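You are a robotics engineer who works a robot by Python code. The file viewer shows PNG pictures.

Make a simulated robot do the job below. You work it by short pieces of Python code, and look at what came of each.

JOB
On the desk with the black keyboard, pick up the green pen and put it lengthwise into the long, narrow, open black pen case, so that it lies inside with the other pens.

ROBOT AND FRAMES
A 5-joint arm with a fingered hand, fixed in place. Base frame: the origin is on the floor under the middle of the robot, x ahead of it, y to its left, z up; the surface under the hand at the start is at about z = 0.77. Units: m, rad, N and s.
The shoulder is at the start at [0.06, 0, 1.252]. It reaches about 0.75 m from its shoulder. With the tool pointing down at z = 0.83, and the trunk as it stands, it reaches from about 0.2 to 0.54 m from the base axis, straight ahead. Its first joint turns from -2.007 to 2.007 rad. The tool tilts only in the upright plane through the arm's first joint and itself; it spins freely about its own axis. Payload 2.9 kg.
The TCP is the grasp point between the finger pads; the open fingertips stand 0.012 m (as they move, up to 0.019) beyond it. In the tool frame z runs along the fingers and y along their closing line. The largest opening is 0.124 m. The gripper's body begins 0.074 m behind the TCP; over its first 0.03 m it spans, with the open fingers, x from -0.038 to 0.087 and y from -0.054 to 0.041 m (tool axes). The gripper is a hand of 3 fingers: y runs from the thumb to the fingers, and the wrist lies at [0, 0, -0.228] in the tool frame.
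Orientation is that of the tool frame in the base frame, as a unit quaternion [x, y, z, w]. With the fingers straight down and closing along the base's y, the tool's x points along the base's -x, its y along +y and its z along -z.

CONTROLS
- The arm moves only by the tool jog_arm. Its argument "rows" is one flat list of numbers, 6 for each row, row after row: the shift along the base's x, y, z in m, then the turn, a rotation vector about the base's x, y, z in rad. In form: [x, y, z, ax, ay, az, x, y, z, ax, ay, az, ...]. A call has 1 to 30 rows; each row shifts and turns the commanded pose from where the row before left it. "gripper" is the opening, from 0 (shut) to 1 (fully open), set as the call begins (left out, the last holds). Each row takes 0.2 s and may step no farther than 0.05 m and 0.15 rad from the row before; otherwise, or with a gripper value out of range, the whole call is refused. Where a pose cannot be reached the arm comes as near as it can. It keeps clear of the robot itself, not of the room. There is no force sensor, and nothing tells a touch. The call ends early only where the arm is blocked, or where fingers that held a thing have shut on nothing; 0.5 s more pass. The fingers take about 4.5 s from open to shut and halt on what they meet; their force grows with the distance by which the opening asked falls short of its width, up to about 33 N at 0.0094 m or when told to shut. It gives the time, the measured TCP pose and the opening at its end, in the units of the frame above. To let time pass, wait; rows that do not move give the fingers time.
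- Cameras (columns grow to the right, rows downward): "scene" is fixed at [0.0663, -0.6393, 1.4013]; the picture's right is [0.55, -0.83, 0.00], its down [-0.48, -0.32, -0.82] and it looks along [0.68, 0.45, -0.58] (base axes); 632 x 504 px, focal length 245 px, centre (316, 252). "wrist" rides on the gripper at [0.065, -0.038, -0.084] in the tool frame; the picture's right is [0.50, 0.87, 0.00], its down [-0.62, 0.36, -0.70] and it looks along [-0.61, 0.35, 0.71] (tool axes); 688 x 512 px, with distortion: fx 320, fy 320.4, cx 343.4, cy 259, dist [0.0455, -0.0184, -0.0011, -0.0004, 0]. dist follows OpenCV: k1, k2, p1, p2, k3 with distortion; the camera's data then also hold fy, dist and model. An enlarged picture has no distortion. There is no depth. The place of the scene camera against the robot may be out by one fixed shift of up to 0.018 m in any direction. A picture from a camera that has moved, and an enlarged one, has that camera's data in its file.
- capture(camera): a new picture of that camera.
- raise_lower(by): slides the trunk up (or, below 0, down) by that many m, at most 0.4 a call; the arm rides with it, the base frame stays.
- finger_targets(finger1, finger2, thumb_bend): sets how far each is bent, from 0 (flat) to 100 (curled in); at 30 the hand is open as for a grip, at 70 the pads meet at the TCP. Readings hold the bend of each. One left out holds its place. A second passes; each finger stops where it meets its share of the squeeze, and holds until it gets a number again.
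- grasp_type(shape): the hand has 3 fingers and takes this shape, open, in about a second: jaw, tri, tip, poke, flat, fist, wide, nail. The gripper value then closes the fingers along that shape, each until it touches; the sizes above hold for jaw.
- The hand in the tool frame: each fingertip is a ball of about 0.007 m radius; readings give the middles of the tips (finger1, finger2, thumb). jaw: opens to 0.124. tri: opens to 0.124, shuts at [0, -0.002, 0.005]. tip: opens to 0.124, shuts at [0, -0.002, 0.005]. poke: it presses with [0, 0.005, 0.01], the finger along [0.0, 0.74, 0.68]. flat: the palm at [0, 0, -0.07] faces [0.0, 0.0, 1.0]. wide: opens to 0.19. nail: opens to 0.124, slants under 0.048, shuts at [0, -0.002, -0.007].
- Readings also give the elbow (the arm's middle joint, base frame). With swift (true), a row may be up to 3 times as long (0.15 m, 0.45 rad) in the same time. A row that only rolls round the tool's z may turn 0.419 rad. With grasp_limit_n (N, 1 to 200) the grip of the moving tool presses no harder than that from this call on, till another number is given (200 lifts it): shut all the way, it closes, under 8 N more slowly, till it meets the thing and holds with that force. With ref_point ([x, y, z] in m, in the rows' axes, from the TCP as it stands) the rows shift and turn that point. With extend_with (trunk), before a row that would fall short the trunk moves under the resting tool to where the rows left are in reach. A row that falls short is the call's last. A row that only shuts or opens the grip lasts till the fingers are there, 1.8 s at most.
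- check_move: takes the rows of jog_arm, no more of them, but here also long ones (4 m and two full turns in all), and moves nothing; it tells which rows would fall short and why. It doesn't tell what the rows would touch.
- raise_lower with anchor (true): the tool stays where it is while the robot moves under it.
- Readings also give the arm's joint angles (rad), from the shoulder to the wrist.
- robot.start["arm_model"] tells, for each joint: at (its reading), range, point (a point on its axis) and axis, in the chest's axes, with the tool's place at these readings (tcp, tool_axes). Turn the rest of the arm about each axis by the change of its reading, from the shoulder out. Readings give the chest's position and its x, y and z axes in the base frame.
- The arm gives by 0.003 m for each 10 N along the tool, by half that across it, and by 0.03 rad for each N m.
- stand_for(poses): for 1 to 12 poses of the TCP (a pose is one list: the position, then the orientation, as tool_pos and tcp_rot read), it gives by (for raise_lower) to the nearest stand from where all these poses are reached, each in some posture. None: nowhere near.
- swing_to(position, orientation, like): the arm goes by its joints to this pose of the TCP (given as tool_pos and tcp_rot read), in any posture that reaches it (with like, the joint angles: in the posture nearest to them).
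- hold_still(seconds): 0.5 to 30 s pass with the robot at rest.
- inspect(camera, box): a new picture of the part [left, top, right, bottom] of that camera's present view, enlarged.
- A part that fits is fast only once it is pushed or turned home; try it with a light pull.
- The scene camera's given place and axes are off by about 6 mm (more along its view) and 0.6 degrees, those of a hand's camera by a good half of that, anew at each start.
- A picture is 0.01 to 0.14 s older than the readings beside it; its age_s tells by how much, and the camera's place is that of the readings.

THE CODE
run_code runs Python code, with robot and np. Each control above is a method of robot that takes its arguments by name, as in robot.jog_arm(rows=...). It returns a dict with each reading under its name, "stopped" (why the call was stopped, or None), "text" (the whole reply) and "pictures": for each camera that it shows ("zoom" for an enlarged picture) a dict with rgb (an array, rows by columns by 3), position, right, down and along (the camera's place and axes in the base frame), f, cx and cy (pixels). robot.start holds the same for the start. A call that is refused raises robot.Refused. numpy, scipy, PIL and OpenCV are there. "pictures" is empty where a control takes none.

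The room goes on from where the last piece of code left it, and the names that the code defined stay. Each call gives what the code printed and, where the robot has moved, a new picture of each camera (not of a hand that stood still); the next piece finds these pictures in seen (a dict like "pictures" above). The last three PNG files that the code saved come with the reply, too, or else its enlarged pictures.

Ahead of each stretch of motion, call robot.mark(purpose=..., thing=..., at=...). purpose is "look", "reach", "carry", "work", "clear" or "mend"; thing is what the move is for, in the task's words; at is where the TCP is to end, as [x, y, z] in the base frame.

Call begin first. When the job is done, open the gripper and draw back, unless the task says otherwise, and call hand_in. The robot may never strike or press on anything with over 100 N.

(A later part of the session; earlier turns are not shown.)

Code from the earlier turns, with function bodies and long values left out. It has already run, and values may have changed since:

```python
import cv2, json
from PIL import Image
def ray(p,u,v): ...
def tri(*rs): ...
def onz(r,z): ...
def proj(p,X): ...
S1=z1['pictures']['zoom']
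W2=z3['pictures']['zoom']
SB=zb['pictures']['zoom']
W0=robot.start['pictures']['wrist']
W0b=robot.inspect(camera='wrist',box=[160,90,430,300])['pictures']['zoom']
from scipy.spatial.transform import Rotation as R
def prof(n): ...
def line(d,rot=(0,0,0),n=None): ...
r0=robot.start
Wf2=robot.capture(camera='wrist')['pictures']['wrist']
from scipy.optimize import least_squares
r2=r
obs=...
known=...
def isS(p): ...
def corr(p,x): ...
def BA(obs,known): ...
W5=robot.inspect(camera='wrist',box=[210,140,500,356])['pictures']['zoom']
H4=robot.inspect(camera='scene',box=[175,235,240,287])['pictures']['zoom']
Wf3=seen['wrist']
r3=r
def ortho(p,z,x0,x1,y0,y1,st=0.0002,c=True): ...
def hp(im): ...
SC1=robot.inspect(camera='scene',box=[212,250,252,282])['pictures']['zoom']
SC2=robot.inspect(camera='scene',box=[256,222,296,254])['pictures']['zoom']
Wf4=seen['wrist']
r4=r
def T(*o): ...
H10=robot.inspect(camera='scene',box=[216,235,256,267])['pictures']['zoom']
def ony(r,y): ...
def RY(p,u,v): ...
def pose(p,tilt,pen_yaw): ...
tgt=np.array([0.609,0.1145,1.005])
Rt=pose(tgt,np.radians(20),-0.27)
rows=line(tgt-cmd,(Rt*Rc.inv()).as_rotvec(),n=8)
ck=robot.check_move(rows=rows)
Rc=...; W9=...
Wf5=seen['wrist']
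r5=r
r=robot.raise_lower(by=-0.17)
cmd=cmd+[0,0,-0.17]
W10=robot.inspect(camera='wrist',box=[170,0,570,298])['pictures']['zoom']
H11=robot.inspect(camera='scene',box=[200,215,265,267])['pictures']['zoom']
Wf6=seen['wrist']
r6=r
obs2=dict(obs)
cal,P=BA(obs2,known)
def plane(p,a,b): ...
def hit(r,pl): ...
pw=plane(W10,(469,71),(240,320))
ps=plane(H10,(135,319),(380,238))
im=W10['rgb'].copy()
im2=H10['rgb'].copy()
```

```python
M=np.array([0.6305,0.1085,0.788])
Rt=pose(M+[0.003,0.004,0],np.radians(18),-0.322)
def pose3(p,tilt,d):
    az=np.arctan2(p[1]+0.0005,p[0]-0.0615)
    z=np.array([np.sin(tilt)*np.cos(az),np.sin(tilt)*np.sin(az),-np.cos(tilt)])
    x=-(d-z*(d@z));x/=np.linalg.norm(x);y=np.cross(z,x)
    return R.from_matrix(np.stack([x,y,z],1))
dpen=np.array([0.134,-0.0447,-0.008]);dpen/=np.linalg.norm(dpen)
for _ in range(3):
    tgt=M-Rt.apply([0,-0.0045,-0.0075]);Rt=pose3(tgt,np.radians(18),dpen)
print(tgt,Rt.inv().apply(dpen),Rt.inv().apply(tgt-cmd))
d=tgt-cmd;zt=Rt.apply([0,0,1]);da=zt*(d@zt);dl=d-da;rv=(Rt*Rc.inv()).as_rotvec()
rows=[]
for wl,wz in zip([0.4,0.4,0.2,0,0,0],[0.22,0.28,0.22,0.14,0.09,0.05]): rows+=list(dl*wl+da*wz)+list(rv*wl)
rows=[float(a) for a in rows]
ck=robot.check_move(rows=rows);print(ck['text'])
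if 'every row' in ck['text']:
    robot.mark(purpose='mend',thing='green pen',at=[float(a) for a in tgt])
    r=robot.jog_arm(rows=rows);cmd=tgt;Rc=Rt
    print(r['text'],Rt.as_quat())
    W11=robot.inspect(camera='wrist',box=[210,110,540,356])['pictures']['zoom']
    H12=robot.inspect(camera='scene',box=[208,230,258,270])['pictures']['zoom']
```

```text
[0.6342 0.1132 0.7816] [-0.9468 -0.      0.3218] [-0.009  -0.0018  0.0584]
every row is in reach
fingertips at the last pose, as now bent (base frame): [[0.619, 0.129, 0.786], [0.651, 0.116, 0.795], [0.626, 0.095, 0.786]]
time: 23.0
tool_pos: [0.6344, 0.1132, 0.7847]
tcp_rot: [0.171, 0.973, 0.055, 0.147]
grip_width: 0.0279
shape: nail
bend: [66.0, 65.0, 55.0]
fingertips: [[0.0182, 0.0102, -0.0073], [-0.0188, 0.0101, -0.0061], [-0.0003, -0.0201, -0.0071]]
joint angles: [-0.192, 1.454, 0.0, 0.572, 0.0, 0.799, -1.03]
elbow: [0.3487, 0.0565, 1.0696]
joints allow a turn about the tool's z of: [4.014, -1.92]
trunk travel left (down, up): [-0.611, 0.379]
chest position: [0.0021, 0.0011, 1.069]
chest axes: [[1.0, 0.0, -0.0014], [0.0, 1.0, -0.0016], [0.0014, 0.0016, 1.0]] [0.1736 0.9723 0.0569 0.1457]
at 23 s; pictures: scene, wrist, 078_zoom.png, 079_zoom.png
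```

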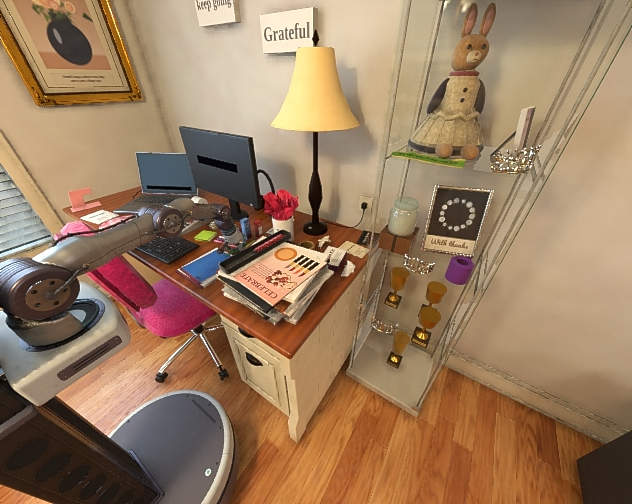

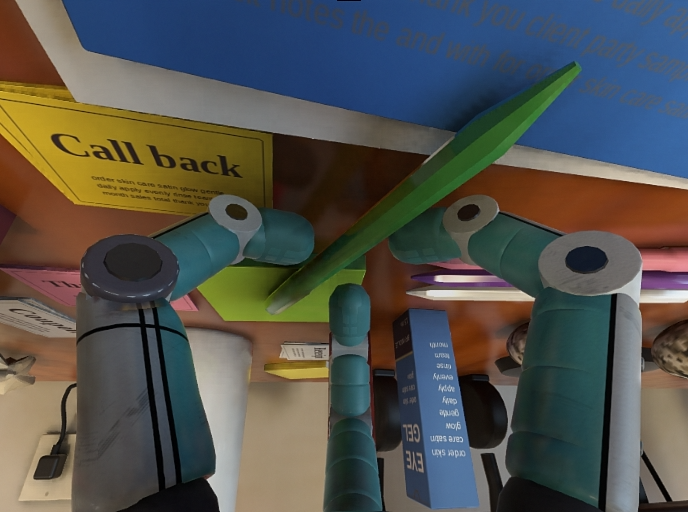

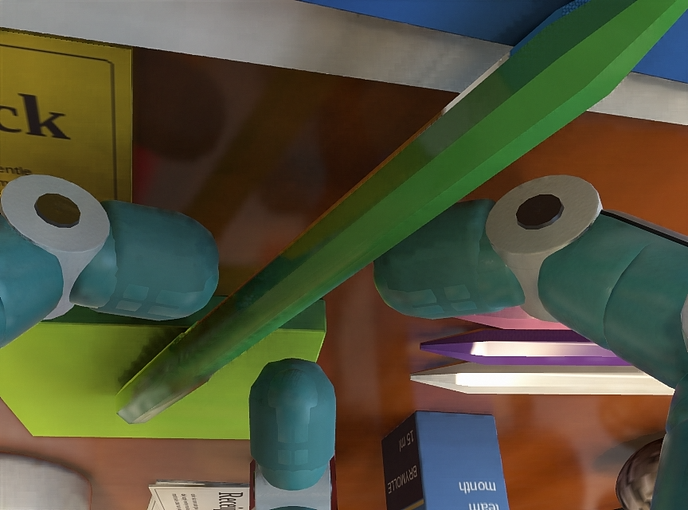

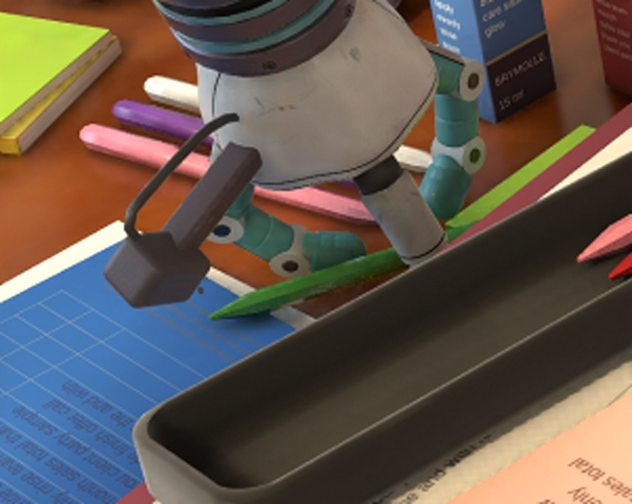

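```python
Wf7=seen['wrist'];r7=r
def totool(X,r): return R.from_quat(r['tcp_rot']).inv().apply(np.array(X)-r['tool_pos'])
print(W11['position'],Wf7['position'],totool(Wf7['position'],r),totool(Wf6['position'],r6))
tip=T((Wf7,577,66),(H12,210,317));print('tip',tip,totool(tip[0],r))
end=T((Wf7,273,309),(W9,210,129));print('end',end,totool(end[0],r))
k=T((W11,538,211),(H12,291,266));print('knuckle',k,totool(k[0],r))
print('pad1',proj(corr(W11,cal),P['pad1']),'seen 326,331','wtip',proj(corr(W11,cal),P['wtip']),'seen 410,377','bfr',proj(corr(Wf7,cal),P['bfr']),'85,49','tip',proj(corr(Wf7,cal),P['tip2']),'577,66')
ft7=np.array(r['fingertips'])@R.from_quat(r['tcp_rot']).as_matrix().T+r['tool_pos'];print(ft7,proj(corr(H12,cal),ft7),proj(corr(W11,cal),ft7))
print(robot.check_move(rows=[0,0,-0.003,0,0,0])['text'])
```

```text
[0.5376 0.0941 0.8371] [0.5376 0.0941 0.8371] [ 0.0663 -0.0403 -0.0804] [ 0.0645 -0.038  -0.0819]
tip (array([0.5601, 0.1261, 0.797 ]), [np.float64(6.992298748516491e-05), np.float64(6.992298748532002e-05)]) [ 0.068  -0.0095 -0.0336]
end (array([0.6976, 0.0867, 0.7833]), [np.float64(0.0004888354367255992), np.float64(0.0004888354367256147)]) [-0.0657 -0.005   0.0191]
knuckle (array([0.6027, 0.138 , 0.7873]), [np.float64(0.0007468276816970859), np.float64(0.0007468276816968363)]) [ 0.0364  0.0136 -0.0107]
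pad1 [[327.6065 333.6484]] seen 326,331 wtip [[412.3192 380.5857]] seen 410,377 bfr [[95.0022 63.1663]] 85,49 tip [[581.4965  76.1103]] 577,66
[[0.6191 0.1287 0.7884]
 [0.6526 0.1157 0.7971]
 [0.6261 0.0939 0.7884]] [[345.6922 251.6474]
 [439.9676 197.5268]
 [431.2339 273.665 ]] [[421.8888 283.0199]
 [290.2784 412.9392]
 [173.1163 288.8302]]
every row is in reach
fingertips at the last pose, as now bent (base frame): [[0.619, 0.129, 0.783], [0.651, 0.116, 0.792], [0.626, 0.095, 0.783]]
at 23 s; pictures: scene, wrist
```

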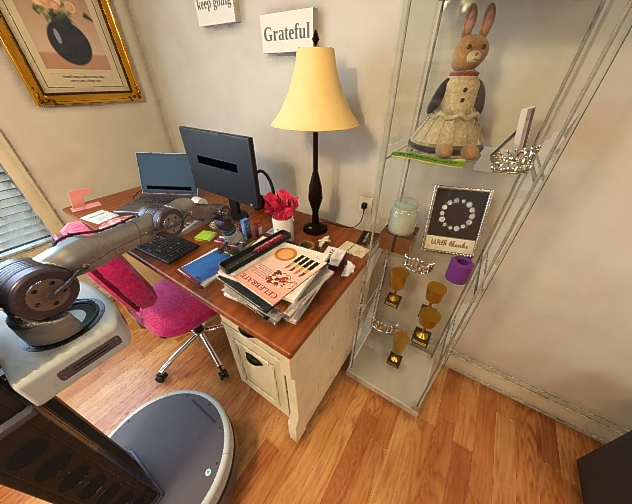

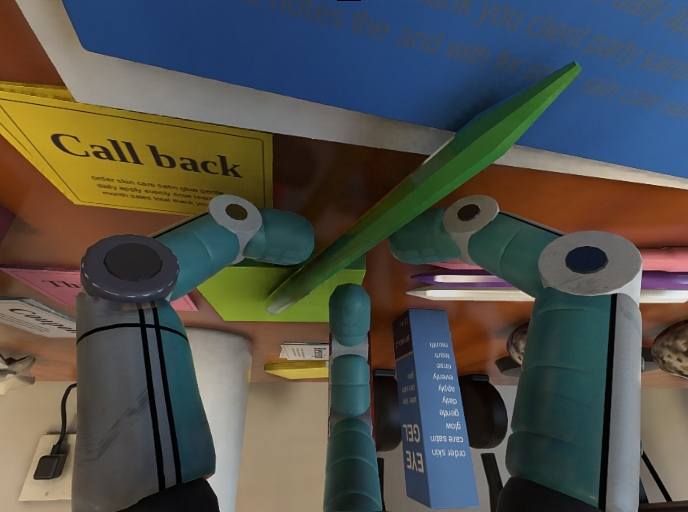

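```python
def pnp(items,fixrot=0.004):
    def mk(p,x):
        q=corr(p,cal);Rr=R.from_rotvec(x[3:]);q['position']=q['position']+x[:3]
        for k in ('right','down','along'): q[k]=Rr.apply(q[k])
        return q
    def res(x):
        return np.concatenate([x[3:]/fixrot]+[(proj(mk(p,x),X)[0]-[u,v])/np.hypot(1.5,0.0007*p['f']/np.linalg.norm(X-p['position'])) for p,u,v,X in items])
    s=least_squares(res,np.zeros(6),x_scale=0.01);print('pnp',s.x,s.cost)
    return s.x,lambda p:mk(p,s.x)
x,mk=pnp([(W11,326,331,P['pad1']),(W11,410,377,P['wtip']),(W11,419,346,P['utip']),(Wf7,85,49,P['bfr']),(Wf7,76,101,P['wfr']),(Wf7,577,66,P['tip2'])])
CAM=np.array([0.065,-0.038,-0.084])
Rr=R.from_rotvec(x[3:])*R.from_quat(r['tcp_rot'])
tcp=Wf7['position']+x[:3]-Rr.apply(CAM);print('tcp',tcp,'cmd',cmd)
A=Rr.inv().apply(P['tip2']-tcp);B=Rr.inv().apply(np.array([0.6976,0.0867,0.7835])-tcp);print(A,B,A+(B-A)*A[0]/(A[0]-B[0]))
for p,rr in [(W0,r0),(Wf2,r2),(Wf3,r3),(Wf4,r4),(Wf5,r5),(Wf6,r6),(Wf7,r7)]: print(totool(p['position'],rr))
am=robot.start['arm_model']
def fk(r):
    q=np.array(r['joint angles'])-am['at'];p=np.array(am['tcp']);Rm=np.array(am['tool_axes']).T
    for i in range(6,-1,-1):
        a=np.array(am['axis'][i]);Ri=R.from_rotvec(a*q[i]).as_matrix();o=np.array(am['point'][i])
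        p=o+Ri@(p-o);Rm=Ri@Rm
    Cx=np.array(r['chest axes']).T
    return Cx@p+r['chest position']
for rr in (r2,r3,r4,r5,r6,r7): print(fk(rr),rr['tool_pos'])
k=tri(ray(mk(W11),538,211),RY(H12,291,266));print(k,Rr.inv().apply(k[0]-tcp))
```

```text
pnp [ 0.0011  0.0012  0.0008 -0.0016  0.0009  0.0005] 1.3249463800905883
tcp [0.6347 0.1129 0.7812] cmd [0.6342 0.1132 0.7816]
[ 0.0676 -0.0032 -0.0314] [-0.0663 -0.0042  0.0155] [ 0.     -0.0037 -0.0077]
[ 0.0635 -0.0375 -0.0833]
[ 0.0645 -0.0379 -0.083 ]
[ 0.0659 -0.0394 -0.0838]
[ 0.066  -0.0375 -0.082 ]
[ 0.0653 -0.0398 -0.0835]
[ 0.0645 -0.038  -0.0819]
[ 0.0663 -0.0403 -0.0804]
[0.4918 0.1402 0.8414] [0.4914, 0.1428, 0.8408]
[0.4949 0.1417 0.7881] [0.4941, 0.1444, 0.7866]
[0.4938 0.1413 0.8465] [0.4935, 0.1437, 0.8452]
[0.6083 0.1135 1.0062] [0.6104, 0.1158, 1.0049]
[0.6083 0.1121 0.8372] [0.6077, 0.1151, 0.8354]
[0.6348 0.1105 0.7834] [0.6344, 0.1132, 0.7847]
(array([0.6032, 0.1386, 0.7876]), [np.float64(5.5761179485466986e-05), np.float64(5.576117948551023e-05)]) [ 0.0356  0.0152 -0.0143]
at 23 s; pictures: none, as the robot has not moved
```

```python
robot.mark(purpose='mend',thing='green pen',at=[float(a) for a in cmd])
r=robot.jog_arm(rows=[0,0,0,0,0,0],gripper=0.09,grasp_limit_n=5);print(r['text'])
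W12=robot.inspect(camera='wrist',box=[210,110,540,356])['pictures']['zoom']
H13=robot.inspect(camera='scene',box=[208,230,258,270])['pictures']['zoom']
```

```text
time: 24.3
tool_pos: [0.6344, 0.1132, 0.7846]
tcp_rot: [0.171, 0.973, 0.056, 0.148]
grip_width: 0.0124
shape: nail
bend: [73.0, 73.0, 59.0]
fingertips: [[0.0085, 0.0045, -0.0095], [-0.0098, 0.0055, -0.0078], [0.0005, -0.0139, -0.0079]]
joint angles: [-0.192, 1.452, 0.0, 0.576, 0.0, 0.796, -1.03]
elbow: [0.3496, 0.0539, 1.0719]
joints allow a turn about the tool's z of: [4.014, -1.92]
trunk travel left (down, up): [-0.611, 0.379]
chest position: [0.0021, 0.0011, 1.069]
chest axes: [[1.0, 0.0, -0.0014], [0.0, 1.0, -0.0016], [0.0014, 0.0016, 1.0]]
at 24 s; pictures: scene, wrist, 084_zoom.png, 085_zoom.png
```

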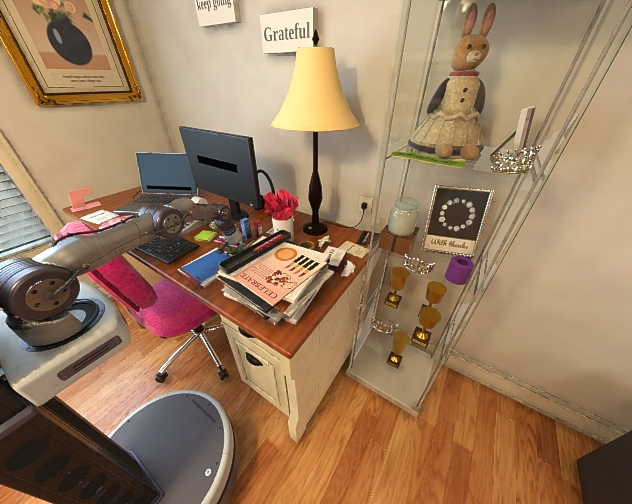

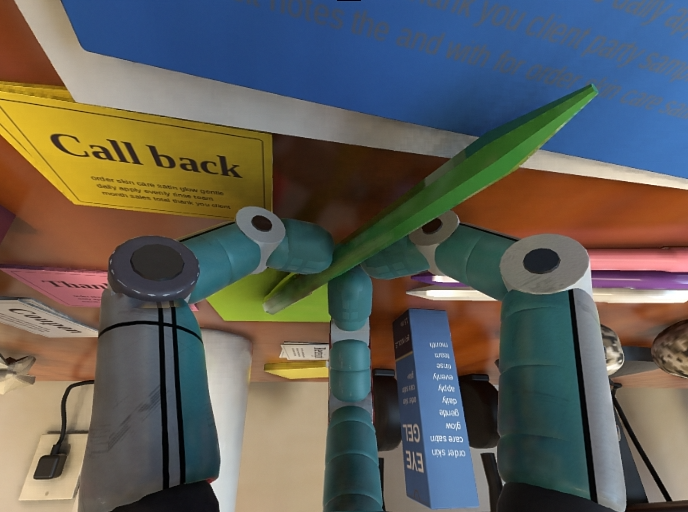

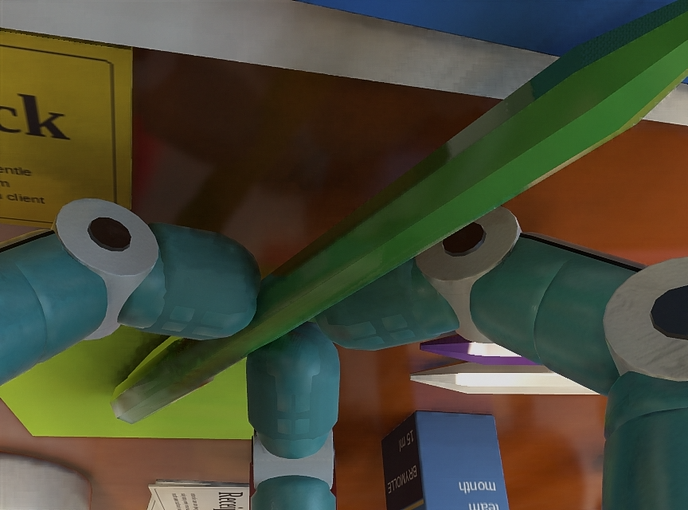

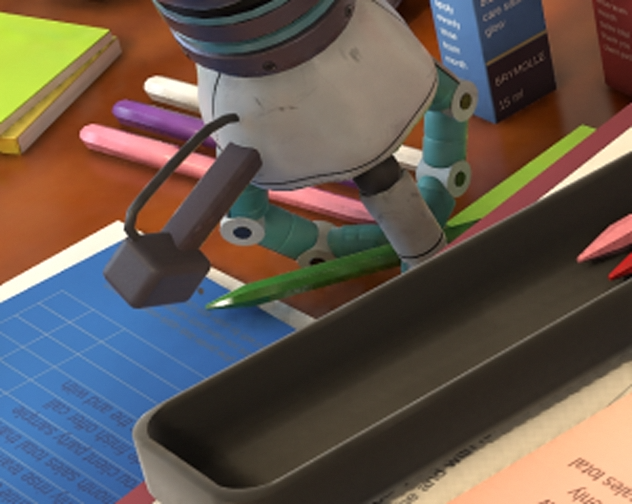

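```python
Wf8=seen['wrist']
robot.mark(purpose='carry',thing='green pen',at=[0.50,-0.075,0.915])
u=np.array([cmd[0]-0.0615,cmd[1]+0.0005,0]);u/=np.linalg.norm(u)
rows=[];
for dz,dr in [(0.004,0),(0.008,0.001),(0.008,0.003),(0.006,0.006),(0.004,0.005)]:
    d=np.array([0,0,dz])-u*dr;rows+=[float(a) for a in d]+[0,0,0];cmd=cmd+d
r=robot.jog_arm(rows=rows);print(r['text'])
W13=robot.inspect(camera='wrist',box=[210,110,540,356])['pictures']['zoom']
H14=robot.inspect(camera='scene',box=[203,225,253,265])['pictures']['zoom']
```

```text
time: 26.0
tool_pos: [0.6186, 0.111, 0.8117]
tcp_rot: [0.171, 0.973, 0.056, 0.148]
grip_width: 0.012
shape: nail
bend: [73.0, 73.0, 59.0]
fingertips: [[0.01, 0.0057, -0.0083], [-0.0098, 0.0055, -0.0078], [0.0005, -0.0139, -0.0079]]
joint angles: [-0.194, 1.262, 0.0, 0.89, 0.0, 0.672, -1.03]
elbow: [0.3453, 0.0555, 1.1246]
joints allow a turn about the tool's z of: [4.014, -1.92]
trunk travel left (down, up): [-0.611, 0.379]
chest position: [0.0021, 0.0011, 1.069]
chest axes: [[1.0, 0.0, -0.0014], [0.0, 1.0, -0.0015], [0.0014, 0.0015, 1.0]]
at 26 s; pictures: scene, wrist, 088_zoom.png, 089_zoom.png
```

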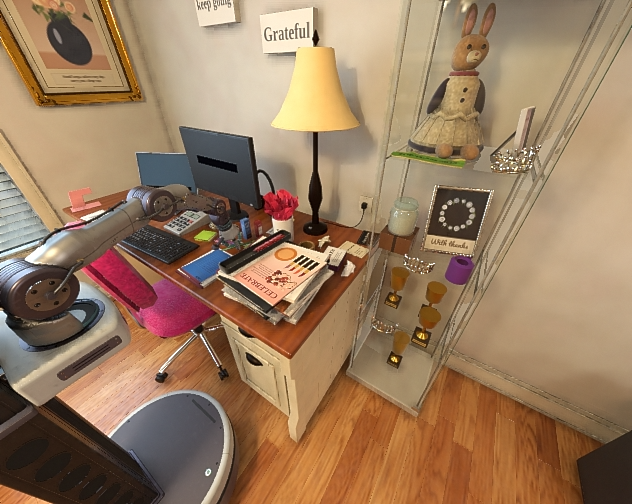

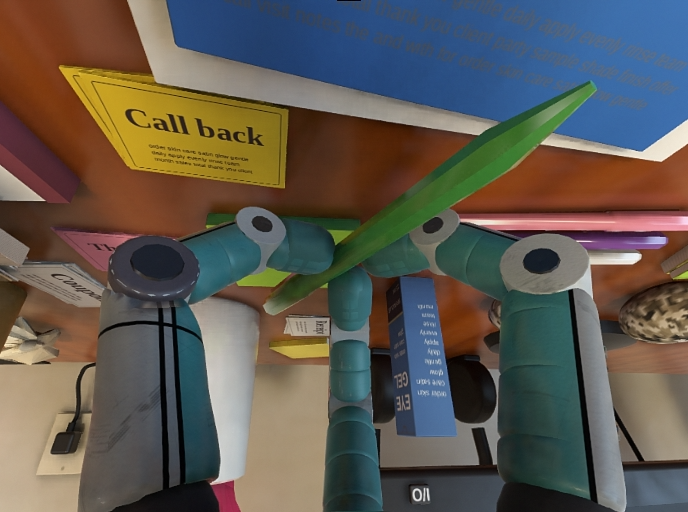

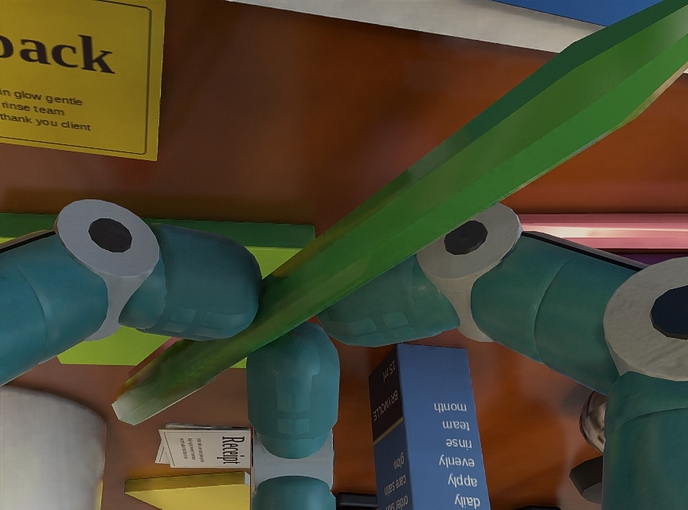

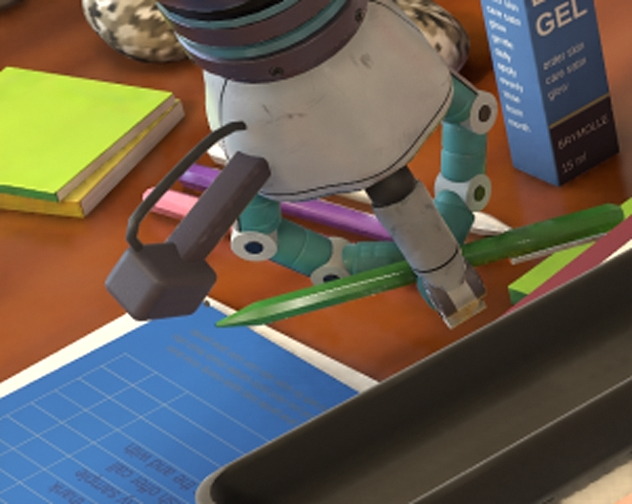

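```python
Wf9=seen['wrist'];r9=r
a=T((Wf9,593,86),(H14,215,324));b=T((Wf9,270,309),(H14,623,214))
print(a,b,np.linalg.norm(a[0]-b[0]));pa=totool(a[0],r);pb=totool(b[0],r);print(pa,pb)
bot=onz(RY(SC1,243,384),0.886);o,d=RY(SC1,232,306)
t=np.linalg.lstsq(d[:2,None],(bot-o)[:2],rcond=None)[0];print('bottom',bot,'top',o+d*t)
for z in (0.907,0.912):
    print(z,'far(+y) outer',onz(RY(SC1,160,177),z),onz(RY(SC1,480,3),z),onz(RY(SC2,370,133),z))
    print('   near(-y) inner',onz(RY(SC1,290,282),z),onz(RY(SC1,620,92),z),onz(RY(SC2,510,208),z))
    print('   end inner',onz(RY(SC1,135,240),z),onz(RY(SC1,190,280),z),'far end outer',onz(RY(SC2,490,140),z))
    print('   wrist: +y outer',onz(RY(W2,380,0),z),onz(RY(W2,316,280),z),' +y inner',onz(RY(W2,361,0),z),onz(RY(W2,300,280),z),'-y outer',onz(RY(W2,190,0),z),onz(RY(W2,152,350),z))
print('book corner',onz(RY(SC1,65,325),0.886))
print('red end',onz(RY(SC2,447,220),0.893),'pink end',onz(RY(SC2,408,200),0.893))
```

```text
(array([0.5478, 0.13  , 0.8256]), [np.float64(0.00033559084712160765), np.float64(0.0003355908471216611)]) (array([0.6807, 0.0821, 0.8142]), [np.float64(0.0005975187591227365), np.float64(0.0005975187591228704)]) 0.14177480925299488
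[ 0.0665 -0.0024 -0.0338] [-0.0665 -0.007   0.015 ]
bottom [ 0.4226 -0.0794  0.886 ] top [ 0.4242 -0.0804  0.9061]
0.907 far(+y) outer [ 0.444  -0.0347  0.907 ] [ 0.5264 -0.0427  0.907 ] [ 0.7053 -0.0623  0.907 ]
   near(-y) inner [ 0.4352 -0.0852  0.907 ] [ 0.5194 -0.0936  0.907 ] [ 0.6963 -0.1147  0.907 ]
   end inner [ 0.427  -0.0477  0.907 ] [ 0.4244 -0.0677  0.907 ] far end outer [ 0.7195 -0.0899  0.907 ]
   wrist: +y outer [ 0.4767 -0.037   0.907 ] [ 0.5977 -0.0496  0.907 ]  +y inner [ 0.4802 -0.043   0.907 ] [ 0.6012 -0.0558  0.907 ] -y outer [ 0.5109 -0.0972  0.907 ] [ 0.6716 -0.1147  0.907 ]
0.912 far(+y) outer [ 0.4403 -0.0409  0.912 ] [ 0.5219 -0.0488  0.912 ] [ 0.699  -0.0682  0.912 ]
   near(-y) inner [ 0.4316 -0.0908  0.912 ] [ 0.5149 -0.0991  0.912 ] [ 0.69   -0.1201  0.912 ]
   end inner [ 0.4234 -0.0537  0.912 ] [ 0.4209 -0.0735  0.912 ] far end outer [ 0.713  -0.0955  0.912 ]
   wrist: +y outer [ 0.4751 -0.0351  0.912 ] [ 0.5945 -0.0476  0.912 ]  +y inner [ 0.4785 -0.0411  0.912 ] [ 0.598  -0.0537  0.912 ] -y outer [ 0.5088 -0.0946  0.912 ] [ 0.6675 -0.1119  0.912 ]
book corner [ 0.4149 -0.0334  0.886 ]
red end [ 0.7005 -0.0901  0.893 ] pink end [ 0.7026 -0.0757  0.893 ]
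at 26 s; pictures: none, as the robot has not moved
```

```python
pa=np.array([0.0665,-0.0028,-0.0338]);pb=np.array([-0.0665,-0.0062,0.015]);pm=(pa+pb)/2;pd=(pb-pa)/np.linalg.norm(pb-pa)
def pose5(p,tilt,yaw): return pose3(p,tilt,np.array([np.cos(yaw),np.sin(yaw),0]))
def solve(Mid,yaw,slope=0):
    dd=np.array([np.cos(yaw)*np.cos(slope),np.sin(yaw)*np.cos(slope),np.sin(slope)])
    f=lambda x:np.r_[x[:3]+pose5(x[:3],x[3],x[4]).apply(pm)-Mid,pose5(x[:3],x[3],x[4]).apply(pd)-dd]
    return least_squares(f,np.r_[Mid,0.3,yaw]).x
s0=np.r_[cmd,least_squares(lambda x:(pose5(cmd,*x)*Rc.inv()).as_rotvec(),[0.3,-0.3]).x]
s1=solve(np.array([0.506,-0.079,0.95]),-0.107)
print(s0,s1)
def torows(states,p0,R0):
    rows=[]
    for s in states:
        Rn=pose5(s[:3],s[3],s[4]);rows+=list(s[:3]-p0)+list((Rn*R0.inv()).as_rotvec());p0=s[:3];R0=Rn
    return [float(a) for a in rows],p0.copy(),R0
c1=np.array([0.55,0.12,0.90]);c2=np.array([0.52,0.10,1.02])
tt=np.linspace(0,1,400)[:,None]
Bz=(1-tt)**3*s0[:3]+3*(1-tt)**2*tt*c1+3*(1-tt)*tt**2*c2+tt**3*s1[:3]
L=np.r_[0,np.cumsum(np.linalg.norm(np.diff(Bz,axis=0),axis=1))];L/=L[-1]
n=20;t=np.linspace(0,1,n+1)[1:];ss=0.25*t+0.75*(3*t**2-2*t**3)
states=[np.r_[[np.interp(s,L,Bz[:,i]) for i in range(3)],s0[3:]+(s1[3:]-s0[3:])*s] for s in ss]
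print(np.array(states)[::2])
rows,pe,Re=torows(states,cmd,Rc)
ck=robot.check_move(rows=rows);print(ck['text'])
if 'every row' in ck['text']:
    robot.mark(purpose='carry',thing='green pen',at=[float(s1[0]),float(s1[1]),0.908])
    r=robot.jog_arm(rows=rows);cmd=pe;Rc=Re;print(r['text'],Rc.as_quat())
    W14=robot.inspect(camera='wrist',box=[170,0,650,358])['pictures']['zoom']
    H15=robot.inspect(camera='scene',box=[205,215,300,291])['pictures']['zoom']
```

```text
[ 0.6195  0.1102  0.8116  0.3142 -0.3312] [ 0.5096 -0.075   0.941   0.3522 -0.083 ]
[[ 0.6159  0.1107  0.8163  0.3148 -0.3268]
 [ 0.6032  0.112   0.8338  0.3173 -0.3106]
 [ 0.5859  0.1119  0.8608  0.321  -0.2866]
 [ 0.5663  0.1073  0.8949  0.3255 -0.2571]
 [ 0.5467  0.0926  0.9313  0.3306 -0.2241]
 [ 0.53    0.0613  0.9589  0.3358 -0.1901]
 [ 0.5196  0.0196  0.9667  0.3408 -0.1572]
 [ 0.5141 -0.0191  0.9611  0.3453 -0.1276]
 [ 0.5113 -0.0496  0.9515  0.349  -0.1036]
 [ 0.5099 -0.0696  0.9435  0.3515 -0.0874]]
every row is in reach
fingertips at the last pose, as now bent (base frame): [[0.498, -0.067, 0.946], [0.516, -0.07, 0.952], [0.506, -0.087, 0.95]]
time: 30.4
tool_pos: [0.5095, -0.0729, 0.9415]
tcp_rot: [0.039, 0.983, -0.022, 0.175]
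grip_width: 0.0114
shape: nail
bend: [72.0, 72.0, 59.0]
fingertips: [[0.0111, 0.0059, -0.0069], [-0.01, 0.0057, -0.0064], [0.0001, -0.0137, -0.0064]]
joint angles: [0.166, 0.597, 0.0, 1.759, 0.0, 0.429, -1.656]
elbow: [0.25, -0.0318, 1.295]
joints allow a turn about the tool's z of: [4.538, -1.222]
trunk travel left (down, up): [-0.611, 0.379]
chest position: [0.001, 0.0011, 1.0688]
chest axes: [[1.0, 0.0, -0.0008], [0.0, 1.0, -0.0007], [0.0008, 0.0007, 1.0]] [ 0.0382  0.9838 -0.022   0.1738]
at 30 s; pictures: scene, wrist, 093_zoom.png, 094_zoom.png
```

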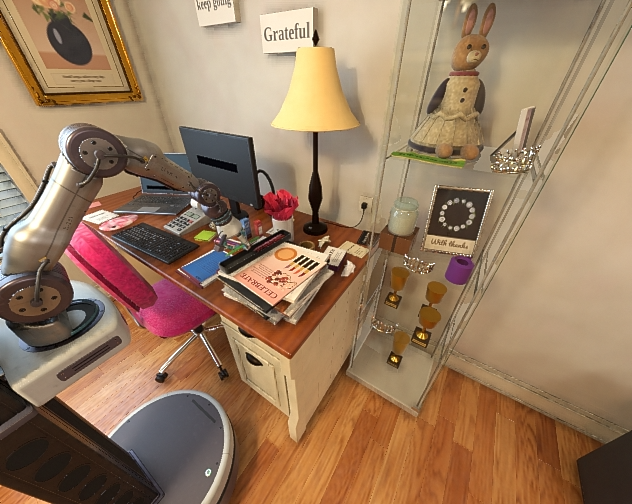

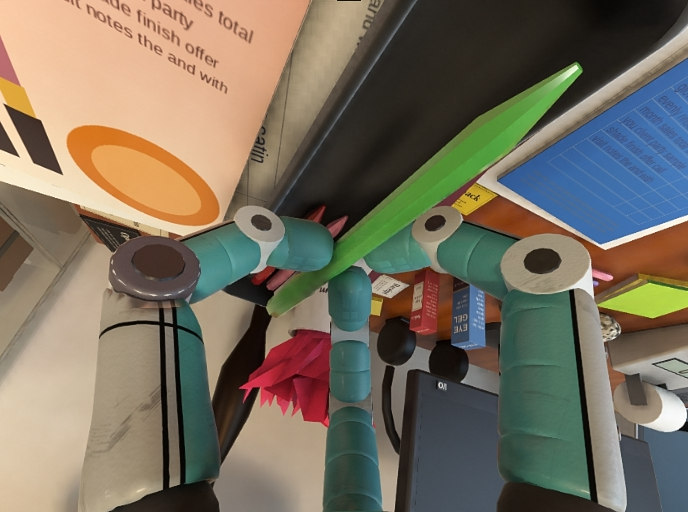

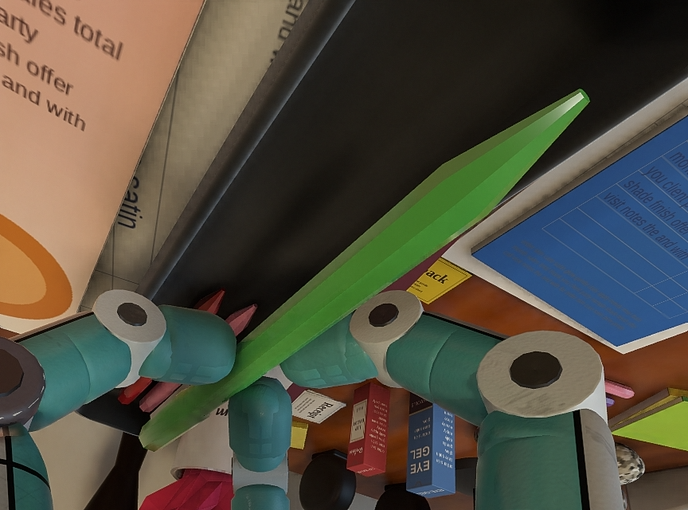

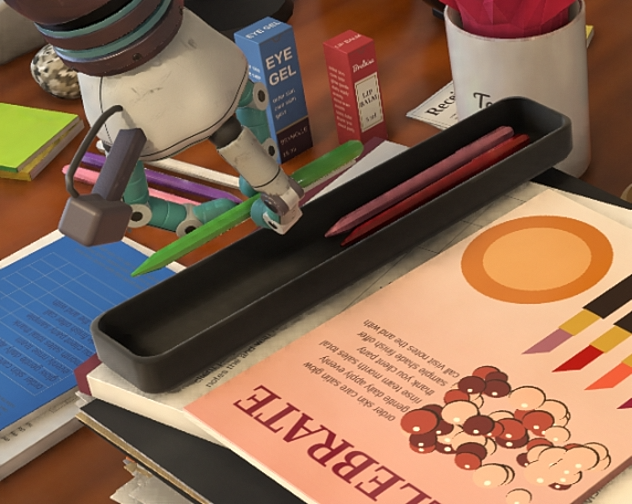

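```python
Wf10=seen['wrist'];r10=r
a=T((W14,584,94),(H15,131,275));b=T((W14,146,440),(H15,360,147));print(a,b,np.linalg.norm(a[0]-b[0]))
print(totool(a[0],r),totool(b[0],r))
print('red',T((W14,222,291),(H15,341,244)),'pink',T((W14,255,306),(H15,324,236)))
for z in (0.903,0.907,0.911):
    print(z,'+y outer w',onz(RY(W14,680,85),z),onz(RY(W14,510,203),z),' s',onz(RY(SC1,160,177),z),onz(RY(SC1,480,3),z))
    print('    -y outer w',onz(RY(W14,310,0),z),onz(RY(W14,142,278),z),' hl',onz(RY(W14,350,5),z),onz(RY(W14,160,283),z),' s inner',onz(RY(SC1,290,282),z),onz(RY(SC1,620,92),z))
def g(im): return (255*(im/255.)**0.55).astype(np.uint8)
ims=[]
for p in (Wf10,SB):
    im=g(ortho(p,0.907,0.40,0.64,-0.14,-0.01,0.0004)).copy()
    pt=lambda X:(int((X[1]+0.14)/0.0004),int((X[0]-0.40)/0.0004))
    cv2.line(im,pt(a[0]),pt(b[0]),(255,255,0),2);ims.append(im)
Image.fromarray(np.hstack(ims)).save('a.png')
```

```text
(array([ 0.4347, -0.072 ,  0.9476]), [np.float64(0.0006159146319480623), np.float64(0.0006159146319480427)]) (array([ 0.5738, -0.0858,  0.9515]), [np.float64(3.10185548327167e-05), np.float64(3.10185548329723e-05)]) 0.13982430170957574
[ 0.0679 -0.0056 -0.0314] [-0.0645 -0.0077  0.0134]
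red (array([ 0.5572, -0.0778,  0.8953]), [np.float64(0.00027738660951286847), np.float64(0.0002773866095125672)]) pink (array([ 0.5582, -0.0639,  0.8948]), [np.float64(0.00013946769678221114), np.float64(0.00013946769678238648)])
0.903 +y outer w [ 0.4406 -0.0326  0.903 ] [ 0.4726 -0.035   0.903 ]  s [ 0.447  -0.0298  0.903 ] [ 0.5301 -0.0379  0.903 ]
    -y outer w [ 0.4598 -0.0951  0.903 ] [ 0.5572 -0.1057  0.903 ]  hl [ 0.4572 -0.0887  0.903 ] [ 0.5559 -0.0995  0.903 ]  s inner [ 0.4381 -0.0806  0.903 ] [ 0.523  -0.0891  0.903 ]
0.907 +y outer w [ 0.4398 -0.0356  0.907 ] [ 0.4704 -0.0379  0.907 ]  s [ 0.444  -0.0347  0.907 ] [ 0.5264 -0.0427  0.907 ]
    -y outer w [ 0.4581 -0.0955  0.907 ] [ 0.5514 -0.1056  0.907 ]  hl [ 0.4556 -0.0893  0.907 ] [ 0.5501 -0.0997  0.907 ]  s inner [ 0.4352 -0.0852  0.907 ] [ 0.5194 -0.0936  0.907 ]
0.911 +y outer w [ 0.4389 -0.0386  0.911 ] [ 0.4681 -0.0409  0.911 ]  s [ 0.441  -0.0397  0.911 ] [ 0.5228 -0.0476  0.911 ]
    -y outer w [ 0.4564 -0.0958  0.911 ] [ 0.5455 -0.1055  0.911 ]  hl [ 0.4541 -0.09    0.911 ] [ 0.5443 -0.0999  0.911 ]  s inner [ 0.4323 -0.0897  0.911 ] [ 0.5158 -0.098   0.911 ]
at 30 s; pictures: a.png
```

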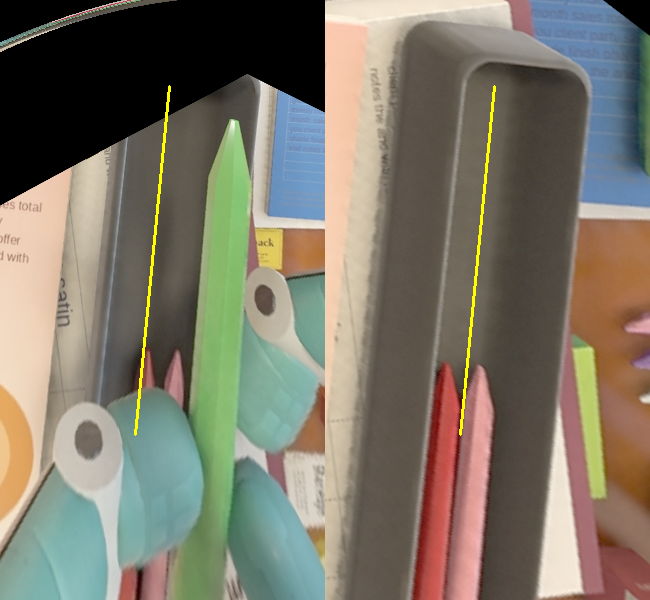

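```python
s2=s1+np.array([0.006,-0.0045,-0.032,0,0])
states=[]
for wl,wz in zip(np.cumsum([0.35,0.4,0.25,0,0]),np.cumsum([0.2,0.3,0.26,0.16,0.08])):
    s=s1+(s2-s1)*wl;s[2]=s1[2]+(s2[2]-s1[2])*wz;states.append(s)
rows,pe,Re=torows(states,cmd,Rc)
robot.mark(purpose='carry',thing='green pen',at=[float(a) for a in pe])
r=robot.jog_arm(rows=rows);cmd=pe;Rc=Re;print(r['text'],cmd)
W15=robot.inspect(camera='wrist',box=[170,0,650,358])['pictures']['zoom']
H16=robot.inspect(camera='scene',box=[210,228,280,284])['pictures']['zoom']
```

```text
time: 31.6
tool_pos: [0.5147, -0.0789, 0.9095]
tcp_rot: [0.04, 0.983, -0.023, 0.175]
grip_width: 0.0114
shape: nail
bend: [72.0, 72.0, 59.0]
fingertips: [[0.0111, 0.0059, -0.0069], [-0.01, 0.0057, -0.0064], [0.0001, -0.0137, -0.0064]]
joint angles: [0.175, 0.684, 0.0, 1.758, 0.0, 0.346, -1.663]
elbow: [0.2661, -0.04, 1.2744]
joints allow a turn about the tool's z of: [4.538, -1.222]
trunk travel left (down, up): [-0.611, 0.379]
chest position: [0.001, 0.0012, 1.0688]
chest axes: [[1.0, 0.0, -0.0009], [0.0, 1.0, -0.0008], [0.0009, 0.0008, 1.0]] [ 0.5156 -0.0795  0.909 ]
at 32 s; pictures: scene, wrist, 097_zoom.png, 098_zoom.png
```

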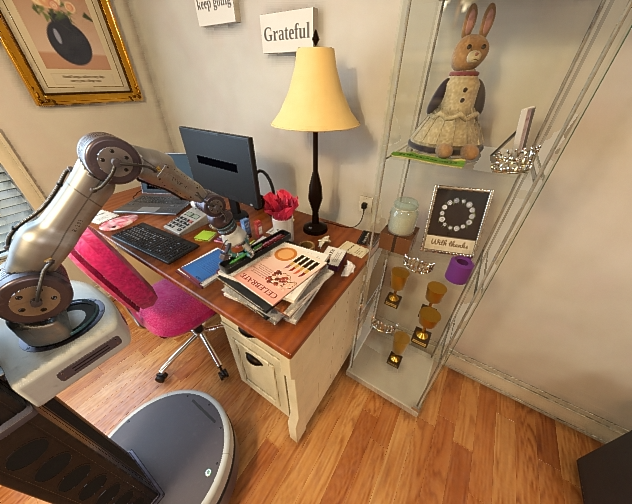

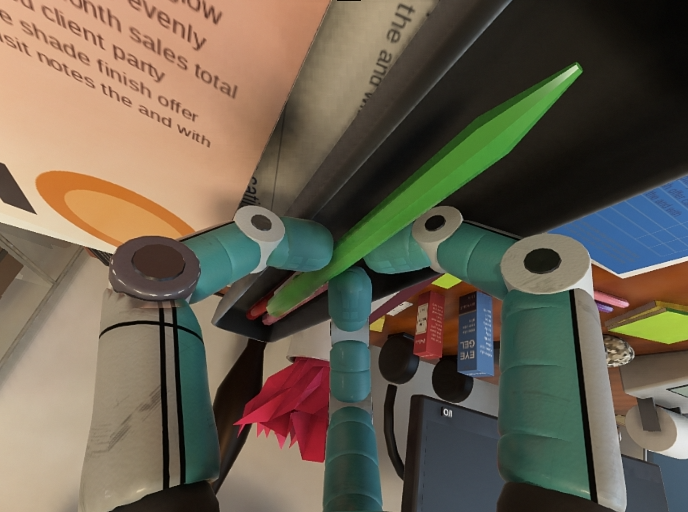

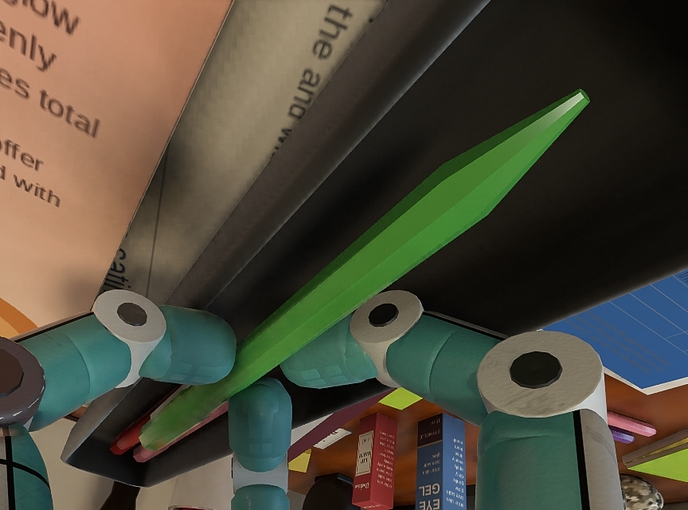

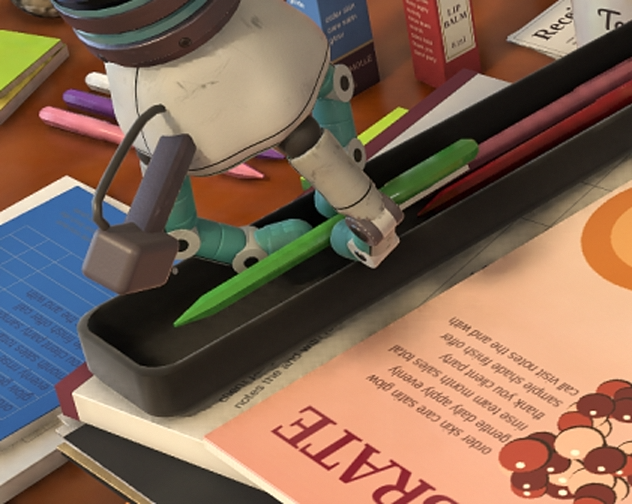

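```python
a=T((W15,584,94),(H16,174,325));b=T((W15,146,440),(H16,476,147));print(a,b)
lat=lambda X:X[1]-(-0.0654-0.107*(X[0]-0.44))
print('lateral',lat(a[0]),lat(b[0]),'rim inner',lat(onz(RY(W15,488,2),0.909)),lat(onz(RY(W15,215,300),0.909)))
if abs(lat(a[0]))<0.015 and abs(lat(b[0]))<0.014 and a[0][0]>0.432:
    robot.mark(purpose='clear',thing='green pen',at=[float(v) for v in cmd])
    r=robot.jog_arm(rows=[0,0,0,0,0,0],gripper=0.21);print(r['text'])
    H17=robot.inspect(camera='scene',box=[210,228,280,284])['pictures']['zoom']
```

```text
(array([ 0.4412, -0.0761,  0.9147]), [np.float64(0.0006485715406699415), np.float64(0.0006485715406698224)]) (array([ 0.582 , -0.0899,  0.9182]), [np.float64(0.0001883133146864744), np.float64(0.0001883133146863973)])
lateral -0.010592096753658686 -0.009293360787379912 rim inner -0.022289680590285868 -0.021995080775766715
time: 32.6
tool_pos: [0.5145, -0.0787, 0.9091]
tcp_rot: [0.04, 0.983, -0.023, 0.175]
grip_width: 0.0248
shape: nail
bend: [66.0, 67.0, 54.0]
fingertips: [[0.0169, 0.0101, -0.0065], [-0.0166, 0.0096, -0.0075], [-0.0005, -0.0203, -0.0072]]
joint angles: [0.175, 0.684, 0.0, 1.759, 0.0, 0.344, -1.663]
elbow: [0.2661, -0.04, 1.2744]
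joints allow a turn about the tool's z of: [4.538, -1.222]
trunk travel left (down, up): [-0.611, 0.379]
chest position: [0.001, 0.0012, 1.0688]
chest axes: [[1.0, 0.0, -0.0008], [0.0, 1.0, -0.0008], [0.0008, 0.0008, 1.0]]
at 33 s; pictures: scene, wrist, 101_zoom.png
```

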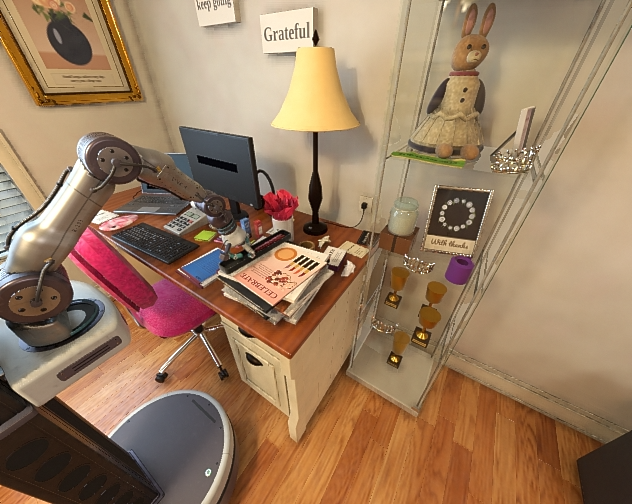

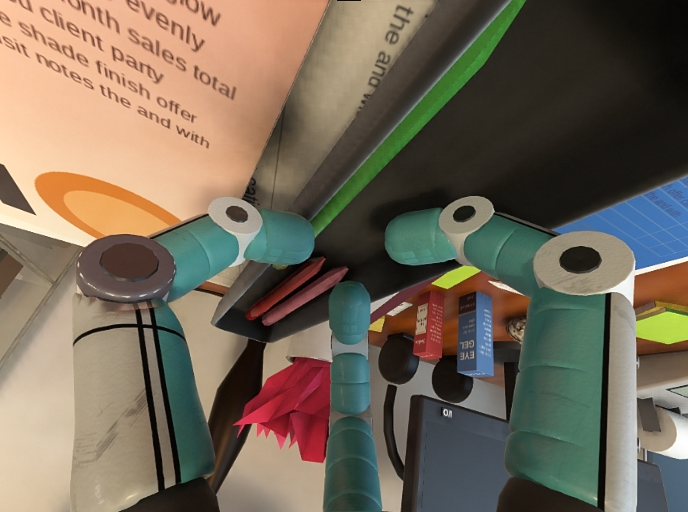

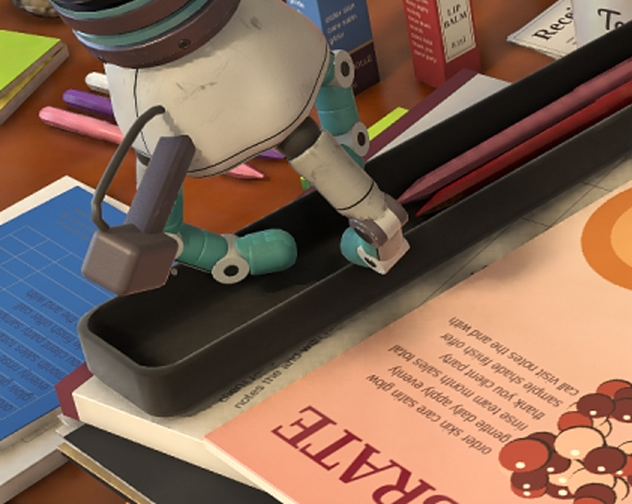

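```python
s4=np.array([0.43,-0.035,1.07,0.0,s2[4]])
robot.mark(purpose='clear',thing='green pen',at=[float(v) for v in s4[:3]])
s3=s2+[0,0,0.03,0,0]
rows,pe,Re=torows([s2+[0,0,0.012,0,0],s3],cmd,Rc)
r=robot.jog_arm(rows=rows);cmd=pe;Rc=Re;print(r['stopped'])
rows,pe,Re=torows([s3+(s4-s3)*w for w in np.cumsum(prof(14))],cmd,Rc)
ck=robot.check_move(rows=rows);print(ck['text'])
if 'every row' in ck['text'] and not r['stopped']:
    r=robot.jog_arm(rows=rows,gripper=1.0);cmd=pe;Rc=Re;print(r['text'])
W16=robot.inspect(camera='wrist',box=[100,0,460,280])['pictures']['zoom']
S3=robot.inspect(camera='scene',box=[165,215,305,325])['pictures']['zoom']
dif=np.abs(S3['rgb'].astype(int)-S1['rgb'].astype(int)).clip(0,85).astype(np.uint8)*3
Image.fromarray(np.hstack([S3['rgb'],dif])).save('a.png');Image.fromarray(W16['rgb']).save('b.png')
```

```text
None
every row is in reach
fingertips at the last pose, as now bent (base frame): [[0.414, -0.023, 1.078], [0.448, -0.026, 1.078], [0.428, -0.054, 1.078]]
time: 37.3
tool_pos: [0.4309, -0.0336, 1.0715]
tcp_rot: [0.041, 0.999, -0.001, 0.0]
grip_width: 0.124
shape: nail
bend: [29.0, 30.0, 30.0]
fingertips: [[0.0604, 0.0348, 0.0048], [-0.0602, 0.0337, 0.0056], [0.0006, -0.0691, 0.0048]]
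joint angles: [0.094, 0.398, 0.0, 1.44, 0.0, 1.302, -1.581]
elbow: [0.2041, -0.0106, 1.3307]
joints allow a turn about the tool's z of: [4.538, -1.396]
trunk travel left (down, up): [-0.611, 0.379]
chest position: [0.0007, 0.0014, 1.0688]
chest axes: [[1.0, 0.0, -0.0005], [0.0, 1.0, -0.001], [0.0005, 0.001, 1.0]]
at 37 s; pictures: scene, wrist, a.png, b.png
```

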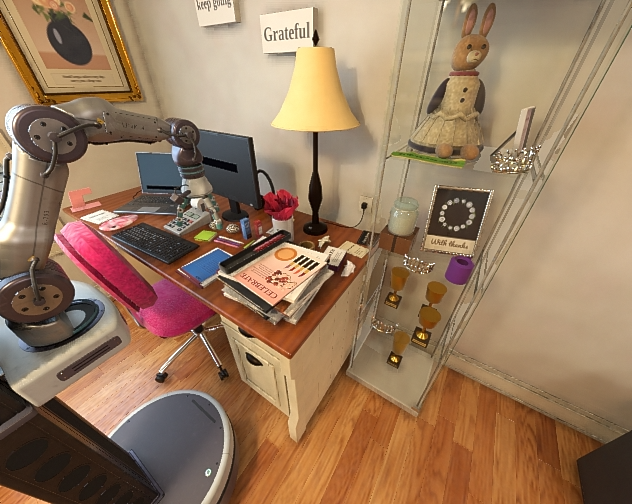

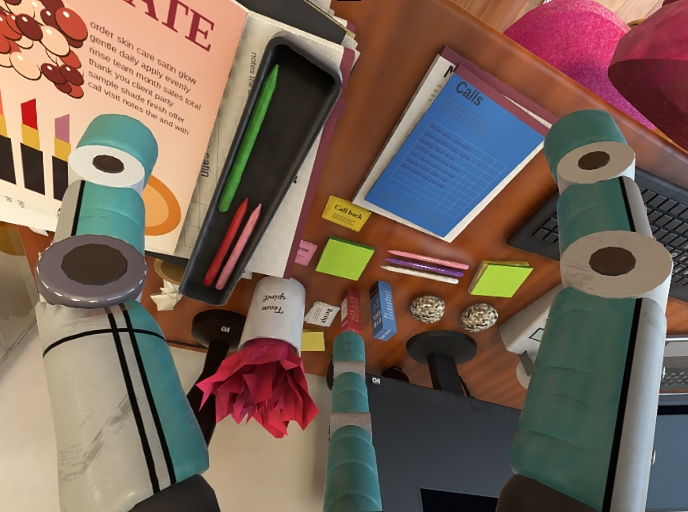

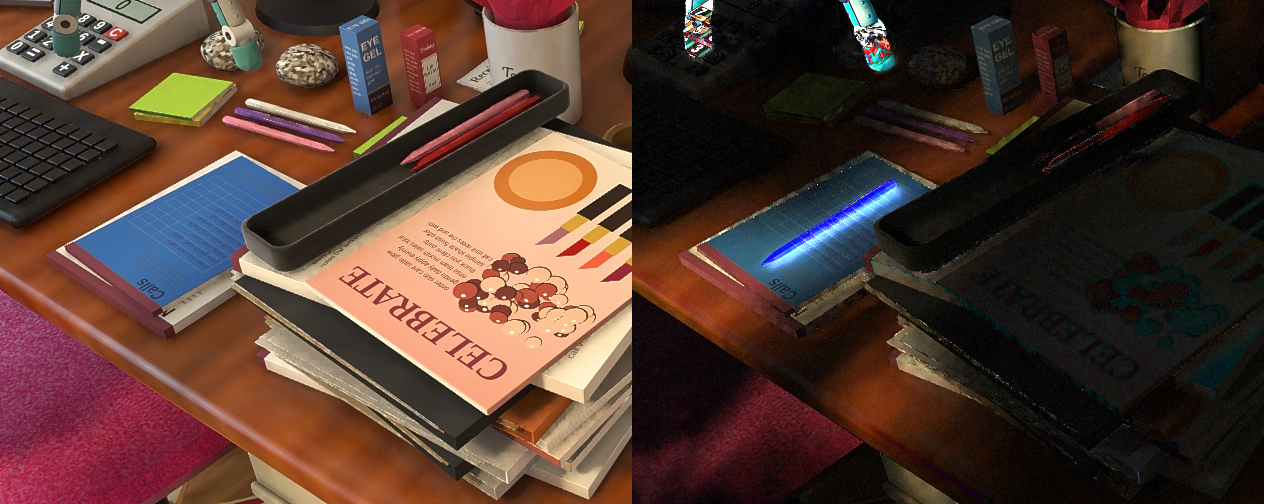

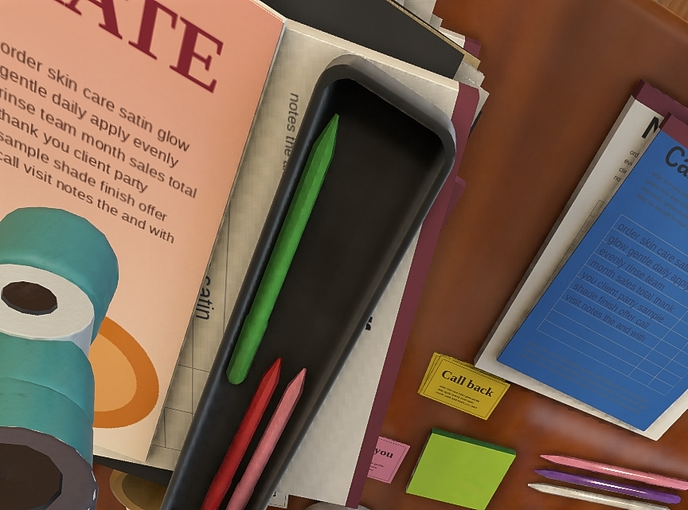

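Request:
hand_in()

```text
Handed in.
```

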